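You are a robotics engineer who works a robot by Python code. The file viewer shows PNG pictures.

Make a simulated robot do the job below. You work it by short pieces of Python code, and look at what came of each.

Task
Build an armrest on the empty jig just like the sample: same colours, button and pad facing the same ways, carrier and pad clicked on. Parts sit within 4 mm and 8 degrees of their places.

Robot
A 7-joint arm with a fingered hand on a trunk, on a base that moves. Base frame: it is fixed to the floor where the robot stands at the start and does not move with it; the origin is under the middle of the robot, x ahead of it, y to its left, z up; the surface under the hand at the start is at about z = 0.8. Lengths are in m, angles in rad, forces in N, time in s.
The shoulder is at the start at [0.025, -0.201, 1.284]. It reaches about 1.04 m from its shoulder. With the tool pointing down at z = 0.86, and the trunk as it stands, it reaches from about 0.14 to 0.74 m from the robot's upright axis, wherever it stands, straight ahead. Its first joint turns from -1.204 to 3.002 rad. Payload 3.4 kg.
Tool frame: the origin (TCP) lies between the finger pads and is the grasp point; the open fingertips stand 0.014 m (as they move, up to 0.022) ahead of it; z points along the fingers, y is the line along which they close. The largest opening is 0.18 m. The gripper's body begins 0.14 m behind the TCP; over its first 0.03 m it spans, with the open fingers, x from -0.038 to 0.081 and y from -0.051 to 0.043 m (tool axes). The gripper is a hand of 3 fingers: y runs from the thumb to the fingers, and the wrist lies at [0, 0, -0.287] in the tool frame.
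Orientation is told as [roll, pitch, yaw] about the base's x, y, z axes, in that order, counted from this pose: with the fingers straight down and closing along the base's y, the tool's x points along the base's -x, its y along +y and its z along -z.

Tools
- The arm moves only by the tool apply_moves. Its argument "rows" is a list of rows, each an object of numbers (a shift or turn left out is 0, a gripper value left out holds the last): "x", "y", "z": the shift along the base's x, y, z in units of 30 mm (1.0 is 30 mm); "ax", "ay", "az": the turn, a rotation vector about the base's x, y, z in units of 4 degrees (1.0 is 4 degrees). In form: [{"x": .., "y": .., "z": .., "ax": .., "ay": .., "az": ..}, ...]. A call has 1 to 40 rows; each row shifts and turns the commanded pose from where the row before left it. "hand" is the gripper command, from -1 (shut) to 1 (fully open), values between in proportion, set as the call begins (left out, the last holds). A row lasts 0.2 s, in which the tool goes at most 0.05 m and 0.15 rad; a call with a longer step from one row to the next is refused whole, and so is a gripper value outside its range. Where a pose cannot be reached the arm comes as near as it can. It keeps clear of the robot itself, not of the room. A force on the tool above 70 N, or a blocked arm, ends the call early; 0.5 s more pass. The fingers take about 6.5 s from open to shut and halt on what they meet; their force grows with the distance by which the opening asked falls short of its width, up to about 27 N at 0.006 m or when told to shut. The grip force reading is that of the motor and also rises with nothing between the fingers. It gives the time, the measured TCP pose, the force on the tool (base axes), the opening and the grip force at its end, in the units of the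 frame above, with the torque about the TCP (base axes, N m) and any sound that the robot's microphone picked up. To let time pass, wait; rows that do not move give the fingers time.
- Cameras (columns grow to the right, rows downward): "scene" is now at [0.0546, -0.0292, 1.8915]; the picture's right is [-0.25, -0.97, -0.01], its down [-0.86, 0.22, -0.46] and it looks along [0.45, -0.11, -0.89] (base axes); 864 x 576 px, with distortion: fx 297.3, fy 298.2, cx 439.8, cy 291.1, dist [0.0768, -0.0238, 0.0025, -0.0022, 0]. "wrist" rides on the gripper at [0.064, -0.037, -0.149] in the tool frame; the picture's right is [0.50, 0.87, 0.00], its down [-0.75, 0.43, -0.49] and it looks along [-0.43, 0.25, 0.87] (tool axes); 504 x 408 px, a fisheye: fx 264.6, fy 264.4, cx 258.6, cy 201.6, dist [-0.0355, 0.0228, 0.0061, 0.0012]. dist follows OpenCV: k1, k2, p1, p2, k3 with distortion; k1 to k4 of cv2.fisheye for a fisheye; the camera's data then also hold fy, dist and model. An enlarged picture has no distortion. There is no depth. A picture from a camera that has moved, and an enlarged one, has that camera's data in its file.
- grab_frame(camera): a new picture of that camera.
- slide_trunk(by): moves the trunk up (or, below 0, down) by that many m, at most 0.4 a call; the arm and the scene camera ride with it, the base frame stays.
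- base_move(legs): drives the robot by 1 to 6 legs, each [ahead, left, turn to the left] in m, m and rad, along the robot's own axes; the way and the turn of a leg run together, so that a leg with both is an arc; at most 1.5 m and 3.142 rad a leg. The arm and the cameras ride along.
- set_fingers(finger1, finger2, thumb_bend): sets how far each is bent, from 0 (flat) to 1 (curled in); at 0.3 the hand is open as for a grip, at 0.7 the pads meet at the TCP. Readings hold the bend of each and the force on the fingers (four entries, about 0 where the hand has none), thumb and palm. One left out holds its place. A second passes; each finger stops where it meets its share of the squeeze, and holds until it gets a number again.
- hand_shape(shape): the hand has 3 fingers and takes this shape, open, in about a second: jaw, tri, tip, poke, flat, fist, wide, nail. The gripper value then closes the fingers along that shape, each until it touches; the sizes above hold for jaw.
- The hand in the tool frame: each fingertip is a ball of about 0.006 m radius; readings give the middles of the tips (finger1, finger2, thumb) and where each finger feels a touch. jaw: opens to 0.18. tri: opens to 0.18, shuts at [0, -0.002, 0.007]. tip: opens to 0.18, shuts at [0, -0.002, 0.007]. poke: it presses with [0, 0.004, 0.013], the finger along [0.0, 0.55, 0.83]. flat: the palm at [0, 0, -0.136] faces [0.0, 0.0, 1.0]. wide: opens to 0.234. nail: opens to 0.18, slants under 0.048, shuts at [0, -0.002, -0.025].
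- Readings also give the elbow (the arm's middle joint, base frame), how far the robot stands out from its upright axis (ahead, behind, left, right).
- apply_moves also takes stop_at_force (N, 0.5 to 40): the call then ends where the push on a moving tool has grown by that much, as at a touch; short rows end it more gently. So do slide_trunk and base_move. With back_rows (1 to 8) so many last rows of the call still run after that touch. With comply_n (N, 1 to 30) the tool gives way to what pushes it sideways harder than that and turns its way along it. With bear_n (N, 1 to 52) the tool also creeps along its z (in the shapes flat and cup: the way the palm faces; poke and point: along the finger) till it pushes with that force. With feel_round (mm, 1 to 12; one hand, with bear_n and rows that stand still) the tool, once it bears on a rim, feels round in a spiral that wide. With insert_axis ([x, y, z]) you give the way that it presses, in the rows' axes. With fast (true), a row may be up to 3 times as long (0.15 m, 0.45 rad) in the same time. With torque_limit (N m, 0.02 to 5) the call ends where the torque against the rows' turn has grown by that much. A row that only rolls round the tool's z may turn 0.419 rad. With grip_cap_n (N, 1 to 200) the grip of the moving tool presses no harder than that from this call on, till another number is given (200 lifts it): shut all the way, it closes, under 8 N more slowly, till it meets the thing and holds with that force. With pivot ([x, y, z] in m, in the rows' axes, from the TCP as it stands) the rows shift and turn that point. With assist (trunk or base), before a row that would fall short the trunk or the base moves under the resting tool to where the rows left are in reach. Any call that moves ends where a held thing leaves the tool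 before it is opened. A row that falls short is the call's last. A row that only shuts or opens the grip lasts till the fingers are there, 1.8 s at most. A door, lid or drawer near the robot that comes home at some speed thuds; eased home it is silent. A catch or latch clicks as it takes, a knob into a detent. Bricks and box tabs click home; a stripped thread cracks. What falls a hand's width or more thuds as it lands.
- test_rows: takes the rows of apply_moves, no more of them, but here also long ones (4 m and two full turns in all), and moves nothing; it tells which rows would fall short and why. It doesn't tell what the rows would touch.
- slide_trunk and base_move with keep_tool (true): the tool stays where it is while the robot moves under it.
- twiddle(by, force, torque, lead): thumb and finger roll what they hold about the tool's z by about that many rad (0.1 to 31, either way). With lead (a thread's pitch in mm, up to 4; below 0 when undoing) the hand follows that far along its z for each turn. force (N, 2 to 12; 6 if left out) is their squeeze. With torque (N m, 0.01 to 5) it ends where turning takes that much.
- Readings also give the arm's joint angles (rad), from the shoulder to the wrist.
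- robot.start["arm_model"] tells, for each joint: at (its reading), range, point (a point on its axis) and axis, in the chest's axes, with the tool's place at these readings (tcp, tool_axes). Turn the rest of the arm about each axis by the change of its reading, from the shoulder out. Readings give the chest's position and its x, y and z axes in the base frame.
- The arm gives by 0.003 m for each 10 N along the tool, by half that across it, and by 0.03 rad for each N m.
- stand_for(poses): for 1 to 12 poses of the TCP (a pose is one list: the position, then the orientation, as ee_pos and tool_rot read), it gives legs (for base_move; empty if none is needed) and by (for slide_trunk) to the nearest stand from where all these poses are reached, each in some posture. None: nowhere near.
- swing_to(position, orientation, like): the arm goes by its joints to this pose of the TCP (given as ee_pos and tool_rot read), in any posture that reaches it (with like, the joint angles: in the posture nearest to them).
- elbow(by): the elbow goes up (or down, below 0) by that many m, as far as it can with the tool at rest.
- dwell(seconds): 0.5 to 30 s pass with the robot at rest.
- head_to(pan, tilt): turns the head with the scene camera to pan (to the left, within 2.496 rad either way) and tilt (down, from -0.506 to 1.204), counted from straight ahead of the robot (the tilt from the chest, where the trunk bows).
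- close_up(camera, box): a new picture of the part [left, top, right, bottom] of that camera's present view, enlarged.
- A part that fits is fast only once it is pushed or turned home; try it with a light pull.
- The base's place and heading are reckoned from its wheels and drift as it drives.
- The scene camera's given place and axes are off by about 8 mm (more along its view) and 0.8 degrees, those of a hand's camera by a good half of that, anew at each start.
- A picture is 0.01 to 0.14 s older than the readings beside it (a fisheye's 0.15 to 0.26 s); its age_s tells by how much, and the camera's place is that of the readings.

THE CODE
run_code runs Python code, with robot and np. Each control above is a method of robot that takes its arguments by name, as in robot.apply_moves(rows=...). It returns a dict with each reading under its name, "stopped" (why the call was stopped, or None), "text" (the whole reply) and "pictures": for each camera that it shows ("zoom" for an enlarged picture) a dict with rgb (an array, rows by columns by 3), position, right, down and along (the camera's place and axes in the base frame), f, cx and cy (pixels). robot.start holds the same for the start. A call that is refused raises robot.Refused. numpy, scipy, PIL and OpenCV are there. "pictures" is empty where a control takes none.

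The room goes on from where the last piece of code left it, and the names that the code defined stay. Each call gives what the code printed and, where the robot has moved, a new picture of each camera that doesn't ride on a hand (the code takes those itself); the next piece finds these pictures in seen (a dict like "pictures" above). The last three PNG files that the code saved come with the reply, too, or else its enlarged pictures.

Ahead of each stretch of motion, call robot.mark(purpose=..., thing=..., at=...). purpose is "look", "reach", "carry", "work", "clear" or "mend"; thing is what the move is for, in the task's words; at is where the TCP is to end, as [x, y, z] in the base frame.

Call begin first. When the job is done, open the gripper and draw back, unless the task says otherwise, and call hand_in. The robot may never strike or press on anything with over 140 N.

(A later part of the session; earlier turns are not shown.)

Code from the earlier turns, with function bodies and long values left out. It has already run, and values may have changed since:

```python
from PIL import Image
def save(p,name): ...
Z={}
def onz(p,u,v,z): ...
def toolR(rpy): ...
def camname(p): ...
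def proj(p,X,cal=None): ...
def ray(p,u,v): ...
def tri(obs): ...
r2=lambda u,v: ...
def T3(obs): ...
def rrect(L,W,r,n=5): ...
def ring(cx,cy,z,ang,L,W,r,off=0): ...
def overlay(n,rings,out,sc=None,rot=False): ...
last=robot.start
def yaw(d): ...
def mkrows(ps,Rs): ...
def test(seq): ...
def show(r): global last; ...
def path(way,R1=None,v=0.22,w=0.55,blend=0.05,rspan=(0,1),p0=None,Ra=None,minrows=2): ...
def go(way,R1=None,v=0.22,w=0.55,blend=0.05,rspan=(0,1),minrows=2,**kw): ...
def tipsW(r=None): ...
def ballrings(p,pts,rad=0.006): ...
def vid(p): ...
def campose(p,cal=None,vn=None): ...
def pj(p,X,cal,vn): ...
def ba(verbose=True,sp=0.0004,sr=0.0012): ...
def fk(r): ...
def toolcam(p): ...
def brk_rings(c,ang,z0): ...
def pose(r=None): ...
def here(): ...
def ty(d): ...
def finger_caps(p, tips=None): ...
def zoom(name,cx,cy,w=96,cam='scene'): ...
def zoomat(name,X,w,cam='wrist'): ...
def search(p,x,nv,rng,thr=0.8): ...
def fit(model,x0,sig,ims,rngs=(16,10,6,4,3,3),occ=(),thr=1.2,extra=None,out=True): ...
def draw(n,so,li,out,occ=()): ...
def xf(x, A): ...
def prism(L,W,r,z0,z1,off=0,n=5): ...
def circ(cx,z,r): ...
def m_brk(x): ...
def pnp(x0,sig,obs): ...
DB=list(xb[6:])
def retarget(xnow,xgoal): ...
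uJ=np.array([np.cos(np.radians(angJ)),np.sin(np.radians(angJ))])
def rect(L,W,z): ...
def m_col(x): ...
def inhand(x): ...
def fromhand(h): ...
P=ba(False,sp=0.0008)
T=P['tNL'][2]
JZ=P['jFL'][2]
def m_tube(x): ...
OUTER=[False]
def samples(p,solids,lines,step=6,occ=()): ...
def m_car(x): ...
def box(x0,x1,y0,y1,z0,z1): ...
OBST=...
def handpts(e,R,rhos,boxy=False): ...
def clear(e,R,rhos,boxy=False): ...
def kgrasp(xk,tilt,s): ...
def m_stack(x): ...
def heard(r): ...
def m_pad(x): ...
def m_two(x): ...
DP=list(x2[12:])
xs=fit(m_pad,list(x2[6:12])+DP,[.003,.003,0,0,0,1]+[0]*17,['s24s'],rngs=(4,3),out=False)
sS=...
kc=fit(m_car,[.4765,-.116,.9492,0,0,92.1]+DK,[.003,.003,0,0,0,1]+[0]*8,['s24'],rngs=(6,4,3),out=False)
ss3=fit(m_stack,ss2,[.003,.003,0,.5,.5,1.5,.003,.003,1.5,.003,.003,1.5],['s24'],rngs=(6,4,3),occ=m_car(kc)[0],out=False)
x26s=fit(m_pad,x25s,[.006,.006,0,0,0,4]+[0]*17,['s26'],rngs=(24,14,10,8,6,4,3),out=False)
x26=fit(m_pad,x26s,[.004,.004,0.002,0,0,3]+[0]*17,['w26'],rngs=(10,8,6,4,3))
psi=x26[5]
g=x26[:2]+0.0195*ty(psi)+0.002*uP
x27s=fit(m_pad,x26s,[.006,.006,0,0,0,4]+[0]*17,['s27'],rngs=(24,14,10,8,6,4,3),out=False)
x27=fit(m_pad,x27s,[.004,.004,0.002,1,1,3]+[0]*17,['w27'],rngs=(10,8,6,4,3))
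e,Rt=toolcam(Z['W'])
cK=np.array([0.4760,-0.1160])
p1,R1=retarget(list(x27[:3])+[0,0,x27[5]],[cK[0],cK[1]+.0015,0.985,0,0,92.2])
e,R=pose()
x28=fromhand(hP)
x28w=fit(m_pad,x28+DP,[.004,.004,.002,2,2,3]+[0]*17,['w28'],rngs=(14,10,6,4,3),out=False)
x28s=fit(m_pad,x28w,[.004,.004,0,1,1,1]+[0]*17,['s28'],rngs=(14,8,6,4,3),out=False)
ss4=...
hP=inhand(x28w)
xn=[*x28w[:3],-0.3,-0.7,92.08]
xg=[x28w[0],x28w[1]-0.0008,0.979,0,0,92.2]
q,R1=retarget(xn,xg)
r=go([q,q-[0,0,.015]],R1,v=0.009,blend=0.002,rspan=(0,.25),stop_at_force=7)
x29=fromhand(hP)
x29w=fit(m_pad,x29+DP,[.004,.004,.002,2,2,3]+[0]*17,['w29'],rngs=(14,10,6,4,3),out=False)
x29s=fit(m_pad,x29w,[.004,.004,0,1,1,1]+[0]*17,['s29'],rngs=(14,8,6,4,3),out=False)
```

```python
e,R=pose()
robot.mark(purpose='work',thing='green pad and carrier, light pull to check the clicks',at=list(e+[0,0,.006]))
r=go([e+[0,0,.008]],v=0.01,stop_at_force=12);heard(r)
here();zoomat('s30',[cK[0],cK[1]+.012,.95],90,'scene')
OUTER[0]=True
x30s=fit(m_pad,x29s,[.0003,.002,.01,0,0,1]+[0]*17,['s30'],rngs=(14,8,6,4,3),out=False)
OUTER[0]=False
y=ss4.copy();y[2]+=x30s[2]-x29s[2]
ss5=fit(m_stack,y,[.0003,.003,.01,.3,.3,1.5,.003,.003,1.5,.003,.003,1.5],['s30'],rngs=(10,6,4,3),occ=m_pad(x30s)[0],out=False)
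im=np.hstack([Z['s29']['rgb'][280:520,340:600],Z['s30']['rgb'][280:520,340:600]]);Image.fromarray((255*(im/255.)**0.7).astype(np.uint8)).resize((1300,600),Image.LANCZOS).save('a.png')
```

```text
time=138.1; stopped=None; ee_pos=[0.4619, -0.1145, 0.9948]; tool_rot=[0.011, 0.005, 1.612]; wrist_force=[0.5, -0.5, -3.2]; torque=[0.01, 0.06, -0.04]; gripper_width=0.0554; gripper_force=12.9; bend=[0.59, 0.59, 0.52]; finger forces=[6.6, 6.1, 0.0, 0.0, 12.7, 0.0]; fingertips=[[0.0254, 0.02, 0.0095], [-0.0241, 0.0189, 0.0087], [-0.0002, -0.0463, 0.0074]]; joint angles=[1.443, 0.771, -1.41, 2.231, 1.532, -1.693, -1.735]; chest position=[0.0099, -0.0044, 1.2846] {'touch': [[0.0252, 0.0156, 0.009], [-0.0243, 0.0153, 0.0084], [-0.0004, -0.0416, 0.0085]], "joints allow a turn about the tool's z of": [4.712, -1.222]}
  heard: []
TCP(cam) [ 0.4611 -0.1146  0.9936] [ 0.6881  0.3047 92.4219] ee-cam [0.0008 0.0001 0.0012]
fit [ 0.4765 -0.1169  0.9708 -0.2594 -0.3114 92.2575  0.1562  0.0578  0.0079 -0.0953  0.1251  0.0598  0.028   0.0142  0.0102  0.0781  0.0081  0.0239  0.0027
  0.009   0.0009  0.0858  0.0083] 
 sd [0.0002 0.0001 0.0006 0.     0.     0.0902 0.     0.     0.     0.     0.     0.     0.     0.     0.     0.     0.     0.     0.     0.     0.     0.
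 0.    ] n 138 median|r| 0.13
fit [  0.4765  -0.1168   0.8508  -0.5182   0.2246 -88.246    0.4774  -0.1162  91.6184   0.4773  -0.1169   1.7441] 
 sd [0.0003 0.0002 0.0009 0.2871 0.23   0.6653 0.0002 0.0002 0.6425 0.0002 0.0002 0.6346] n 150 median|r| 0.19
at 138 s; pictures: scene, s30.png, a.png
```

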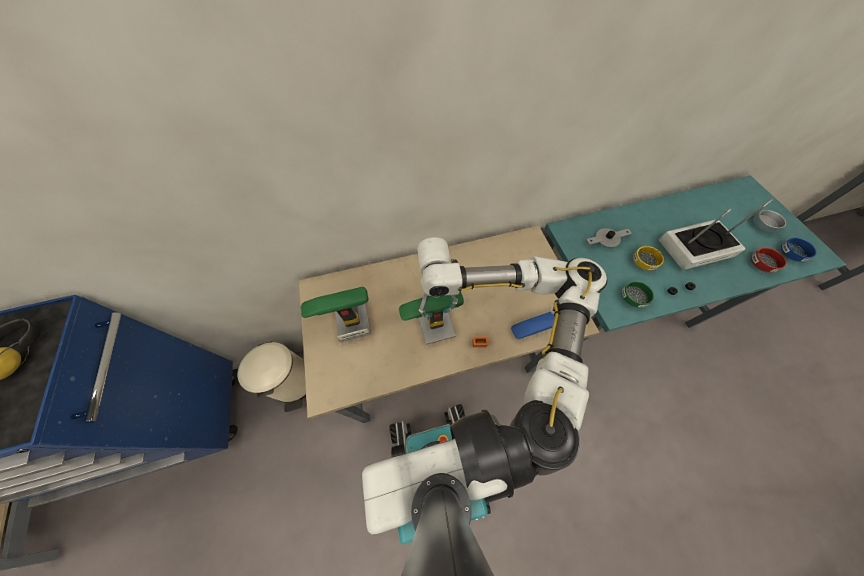

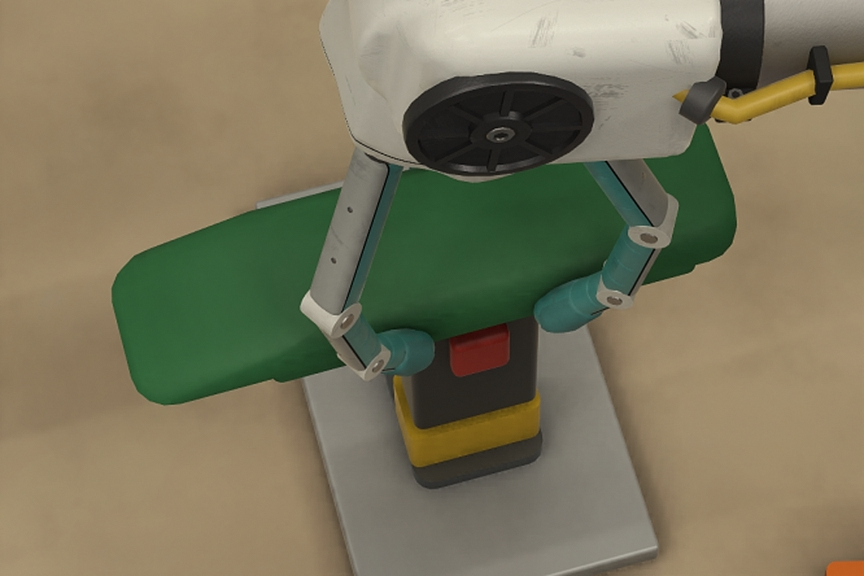

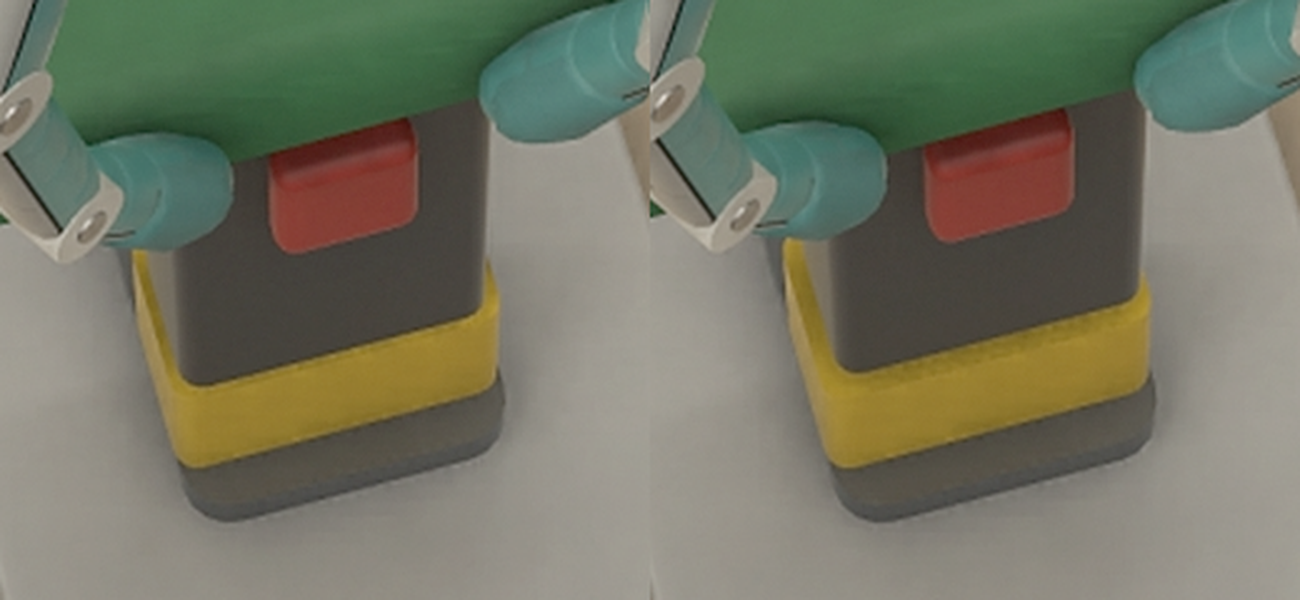

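```python
e,R=pose()
robot.mark(purpose='work',thing='armrest top, seated back on the collar',at=list(e+[0,0,-.005]))
r=go([e+[0,0.0003,-.008]],v=0.01,stop_at_force=10);heard(r)
end=[0.42,-0.27,1.12]
robot.mark(purpose='clear',thing='finished armrest',at=end)
show(robot.set_fingers(finger1=0.5,finger2=0.5,thumb_bend=0.45))
ft=np.array(last['fingertips']);assert min(ft[0,1],ft[1,1])>0.024 and ft[2,1]<-0.057
e,R=pose()
go([e+[0,0,.09],end],v=0.1,blend=0.04,hand=1)
here();zoomat('s31',[cK[0],cK[1]+.012,.93],90,'scene');zoomat('s31s',[.567,.215,.93],90,'scene');zoom('s31a',442,325,315);save(Z['W'],'w.png');save(Z['s31'],'s31.png')
OUTER[0]=True
xf_=fit(m_pad,x29s,[.002,.002,0,0,0,1]+[0]*17,['s31'],rngs=(8,6,4,3),out=False)
xs_=fit(m_pad,xs,[.002,.002,0,0,0,1]+[0]*17,['s31s'],rngs=(8,6,4,3),out=False)
OUTER[0]=False
ss6=fit(m_stack,ss4,[.0005,.003,.005,.3,.3,1.5,.003,.003,1.5,.003,.003,1.5],['s31'],rngs=(6,4,3),occ=m_pad(xf_)[0],out=False)
print('nominal',P['pinN'][:2]-DB[9]*uJ)
```

```text
time=139.8; stopped=None; ee_pos=[0.4636, -0.1131, 0.989]; tool_rot=[0.008, 0.005, 1.612]; wrist_force=[0.8, -1.1, 4.0]; torque=[0.0, 0.03, 0.01]; gripper_width=0.0554; gripper_force=12.8; bend=[0.59, 0.59, 0.52]; finger forces=[6.7, 6.3, 0.0, 0.0, 12.9, 0.0]; fingertips=[[0.0254, 0.02, 0.0095], [-0.0241, 0.0189, 0.0087], [-0.0002, -0.0463, 0.0074]]; joint angles=[1.433, 0.77, -1.415, 2.229, 1.517, -1.686, -1.735]; chest position=[0.0087, -0.0049, 1.2842] {'touch': [[0.0254, 0.0157, 0.0089], [-0.0243, 0.0144, 0.0092], [-0.0001, -0.0421, 0.0086]], "joints allow a turn about the tool's z of": [4.712, -1.222]}
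  heard: []
time=141.0; stopped=None; ee_pos=[0.461, -0.1148, 0.9868]; tool_rot=[0.009, 0.005, 1.612]; wrist_force=[-1.1, 0.3, -0.3]; torque=[0.03, 0.01, 0.02]; gripper_width=0.0849; gripper_force=0.0; bend=[0.5, 0.5, 0.45]; finger forces=[0.0, 0.0, 0.0, 0.1, 0.0, 0.0]; fingertips=[[0.0441, 0.0267, 0.0072], [-0.0455, 0.026, 0.0079], [0.0002, -0.0632, 0.007]]; joint angles=[1.429, 0.77, -1.419, 2.229, 1.511, -1.684, -1.737]; chest position=[0.0091, -0.0048, 1.2841] {'mean force': [0.01, -0.27, 1.3]}
time=144.5; stopped=None; ee_pos=[0.4214, -0.2719, 1.1189]; tool_rot=[0.009, 0.005, 1.612]; wrist_force=[-0.1, -0.2, -0.1]; torque=[0.01, 0.0, -0.03]; gripper_width=0.1799; gripper_force=0.0; bend=[0.3, 0.3, 0.3]; finger forces=[0.0, 0.0, 0.1, 0.1, 0.1, 0.0]; fingertips=[[0.0831, 0.0481, 0.0076], [-0.0846, 0.0485, 0.0066], [0.0006, -0.0955, 0.007]]; joint angles=[1.607, 1.159, -1.183, 2.313, 1.862, -1.873, -1.986]; chest position=[0.0085, -0.0066, 1.2837] {"joints allow a turn about the tool's z of": [5.061, -0.873]}
TCP(cam) [ 0.4203 -0.2701  1.1183] [ 0.5564  0.3331 92.4582] ee-cam [ 0.0011 -0.0018  0.0006]
fit [ 0.4779 -0.1167  0.9675 -0.2594 -0.3114 92.2291  0.1562  0.0578  0.0079 -0.0953  0.1251  0.0598  0.028   0.0142  0.0102  0.0781  0.0081  0.0239  0.0027
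  0.009   0.0009  0.0858  0.0083] 
 sd [0.0001 0.0001 0.     0.     0.     0.0579 0.     0.     0.     0.     0.     0.     0.     0.     0.     0.     0.     0.     0.     0.     0.     0.
 0.    ] n 249 median|r| 0.17
fit [ 0.5684  0.1965  0.9677  0.      0.     91.4329  0.1562  0.0578  0.0079 -0.0953  0.1251  0.0598  0.028   0.0142  0.0102  0.0781  0.0081  0.0239  0.0027
  0.009   0.0009  0.0858  0.0083] 
 sd [0.0001 0.0001 0.     0.     0.     0.0618 0.     0.     0.     0.     0.     0.     0.     0.     0.     0.     0.     0.     0.     0.     0.     0.
 0.    ] n 254 median|r| 0.1
fit [  0.4766  -0.1163   0.8471  -0.4345   0.236  -88.2327   0.4775  -0.1163  91.72     0.4775  -0.1168   1.8241] 
 sd [0.0005 0.0002 0.0013 0.2512 0.21   0.6421 0.0002 0.0002 0.6286 0.0002 0.0002 0.5123] n 169 median|r| 0.19
nominal [ 0.4755 -0.1163]
at 144 s; pictures: scene, s31a.png, w.png, s31.png
```

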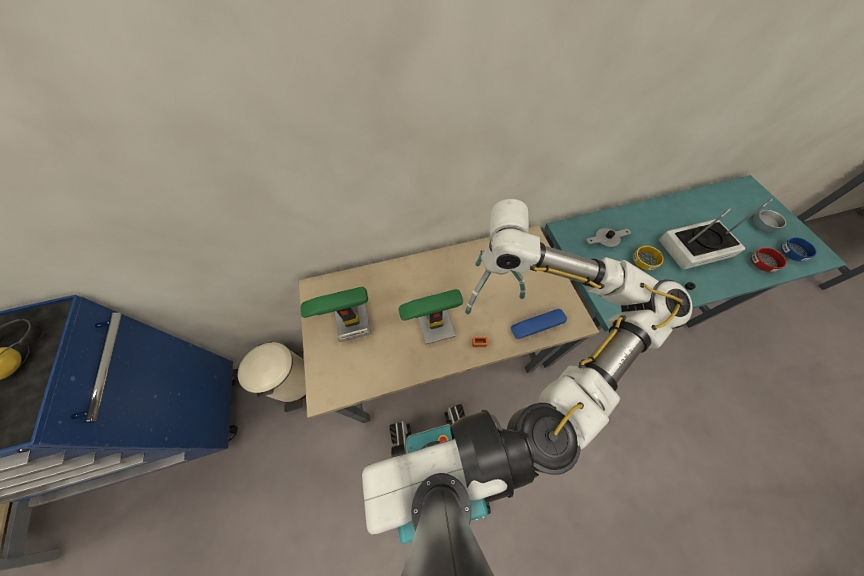

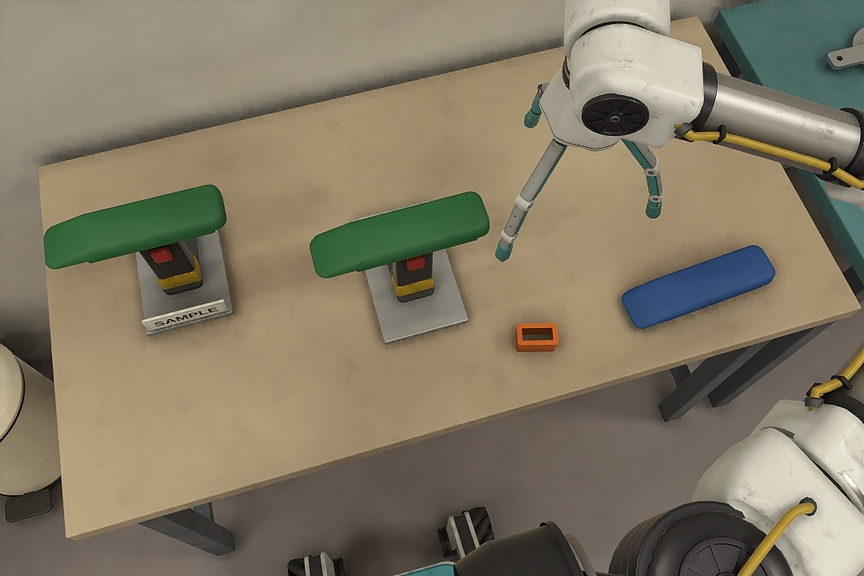

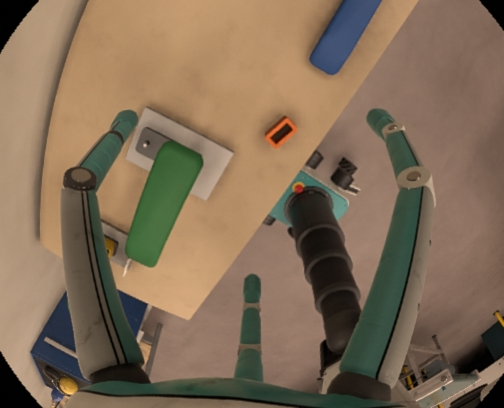

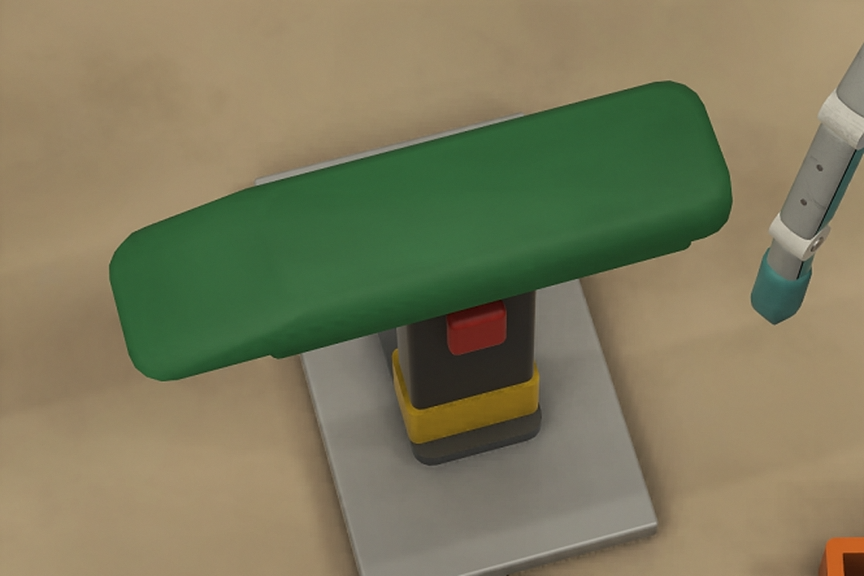

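```python
m_jig=lambda x:([xf(x,prism(x[6],x[7],.001,0,JZ-T))],[])
jc=(P['jFL']+P['jNR'])/2
j1=fit(m_jig,[*jc[:2],T,0,0,1.7,.1935,.119],[.002,.002,0,0,0,1,.001,.001],['s11','s24'],rngs=(6,4,3),occ=m_car(kc)[0],out=False)
j1=fit(m_jig,j1,[.002,.002,0,0,0,1,0,0],['s31'],rngs=(6,4,3),occ=m_pad(xf_)[0],out=False)
j0=fit(m_jig,[j1[0]+.092,j1[1]+.313]+list(j1[2:]),[.004,.004,0,0,0,1,0,0],['s31s'],rngs=(10,6,4,3),occ=m_pad(xs_)[0]+[OBST['sign']],out=False)
def rel(x,j):return np.round(yaw(-j[5]).apply(np.r_[np.array(x[:2])-j[:2],0])[:2]*1000,1)
for n,a,b,aa,bb in(('bracket',ss6[9:11],sS[9:11],ss6[11],sS[11]),('collar',ss6[6:8],sS[6:8],ss6[8],sS[8]),('tube',ss6,sS,ss6[5],sS[5]),('pad',xf_,xs_,xf_[5],xs_[5])):
    print(n,'built',rel(a,j1),'sample',rel(b,j0),'turn diff',round((aa-j1[5])-(bb-j0[5]),2))
draw('s31s',m_jig(j0)[0],[],'f0.png',m_pad(xs_)[0])
```

```text
fit [ 0.5016 -0.1159  0.7959  0.      0.      1.6434  0.1949  0.1185] 
 sd [0.0001 0.0001 0.     0.     0.     0.0583 0.0002 0.0001] n 375 median|r| 0.18
fit [ 0.4995 -0.1159  0.7959  0.      0.      1.765   0.1949  0.1185] 
 sd [0.0002 0.0001 0.     0.     0.     0.1584 0.     0.    ] n 144 median|r| 0.29
fit [0.5929 0.1982 0.7959 0.     0.     2.1944 0.1949 0.1185] 
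 sd [0.0002 0.0001 0.     0.     0.     0.2033 0.     0.    ] n 111 median|r| 0.78
bracket built [-22.1  -0.2] sample [-24.5  -0.1] turn diff 0.67
collar built [-22.    0.4] sample [-25.   -0.2] turn diff 0.6
tube built [-22.9   0.4] sample [-25.1  -0.5] turn diff 0.78
pad built [-21.6  -0.1] sample [-24.6  -0.8] turn diff 1.23
at 144 s; pictures: f0.png
```

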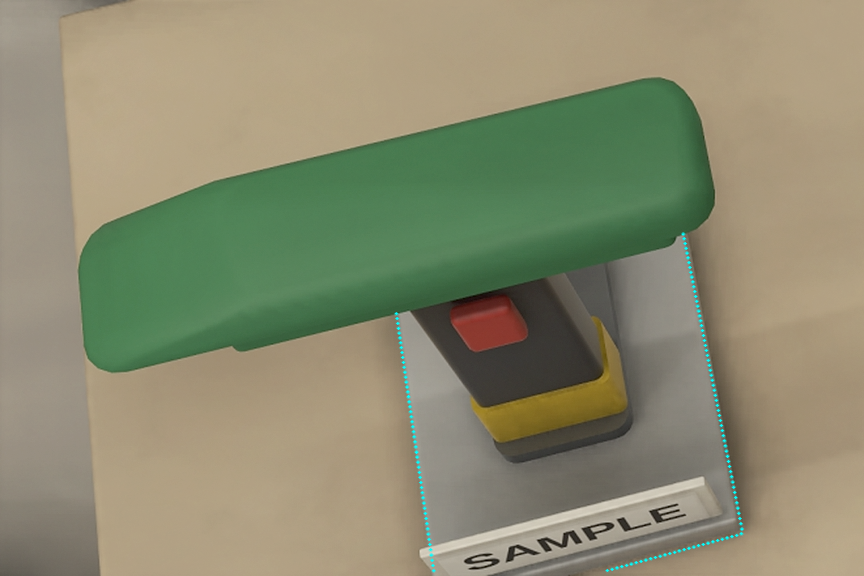

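```python
zoomat('c1',[.43,-.135,.81],48,'scene');zoomat('c0',[.522,.178,.81],48,'scene');zoomat('wp',P['pinF']-[0,0,.015],45,'wrist')
print(proj(Z['c1'],P['jNR']),proj(Z['c1'],P['jNL']))
for n,s0,pd in(('c1',ss6,xf_),('c0',sS,xs_)):
    y=np.array(s0);y[2]=.8454
    fit(m_stack,y,[.003,.003,0,0,0,1.5,.003,.003,1.5,.003,.003,1.5],[n],rngs=(8,6,4,3),occ=m_pad(pd)[0],out=False)
```

```text
[[624.1991 335.2667]] [[152.3133 464.0446]]
fit [  0.4771  -0.1164   0.8454  -0.4345   0.236  -88.2834   0.4773  -0.1162  91.755    0.4772  -0.1169   1.5859] 
 sd [0.0001 0.0001 0.     0.     0.     0.3456 0.0001 0.0001 0.322  0.0001 0.0001 0.2952] n 262 median|r| 0.21
fit [  0.5679   0.1969   0.8454   0.       0.     -88.3413   0.5679   0.1972  91.55     0.5684   0.1973   1.5638] 
 sd [0.0001 0.0001 0.     0.     0.     0.3706 0.0001 0.0001 0.3494 0.0001 0.0001 0.3032] n 267 median|r| 0.24
at 144 s; pictures: c1.png, c0.png, wp.png
```

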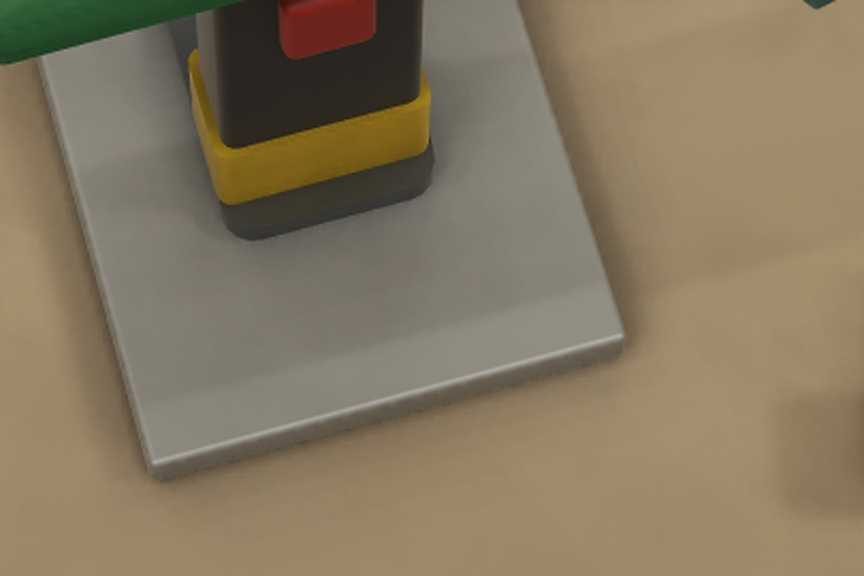

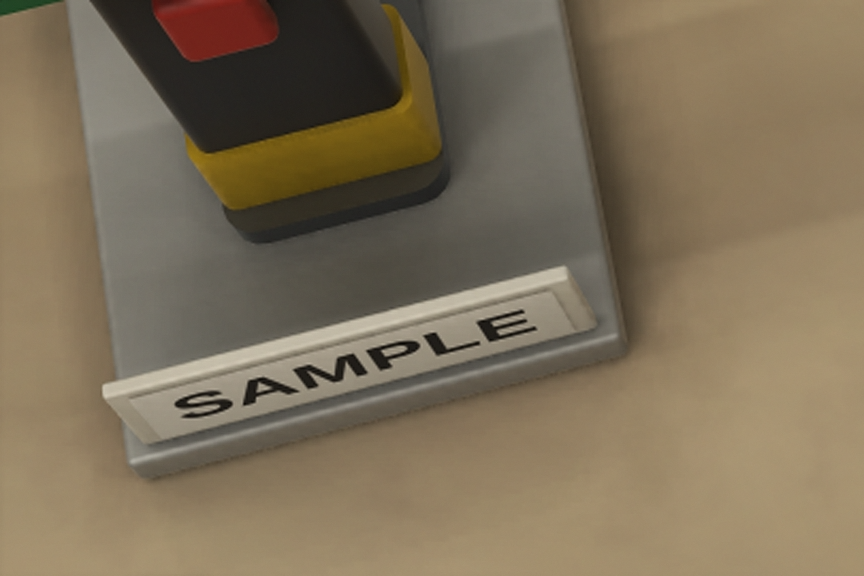

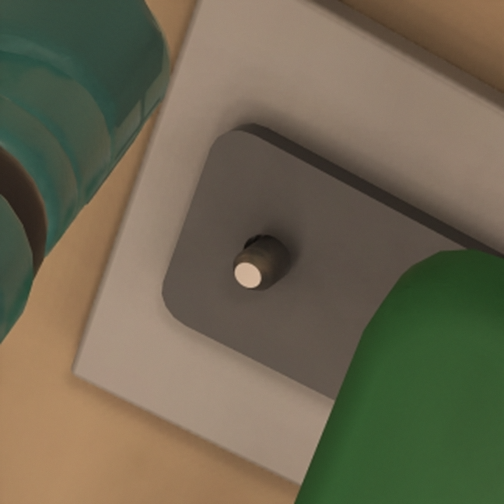

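```python
def jf(n,l,r_):
    a,b=onz(Z[n],*l,JZ),onz(Z[n],*r_,JZ);m=(a+b)/2;return [m[0],m[1],0,0,0,np.degrees(np.arctan2(*(a-b)[1::-1]))-90]
j1=jf('c1',(152,463),(623,335));j0=jf('c0',(128,460),(621,334));print(j1,j0)
for n,a,b in(('bracket',[.4772,-.1169],[.5684,.1973]),('collar',[.4773,-.1162],[.5679,.1972]),('tube',[.4771,-.1164],[.5679,.1969]),('pad',xf_,xs_)):
    print(n,rel(a,np.array(j1))-rel(b,np.array(j0)))
```

```text
[np.float64(0.406413525488017), np.float64(-0.11819673388227575), 0, 0, 0, np.float64(1.5163669818540768)] [np.float64(0.49853784254692346), np.float64(0.19466718897612417), 0, 0, 0, np.float64(1.2227052741972102)]
bracket [ 0.9 -1.7]
collar [ 1.5 -1. ]
tube [ 1.3 -0.9]
pad [ 1.6 -0.8]
at 144 s; pictures: none, as the robot has not moved
```

Request:
hand_in()

```text
Handed in.
```

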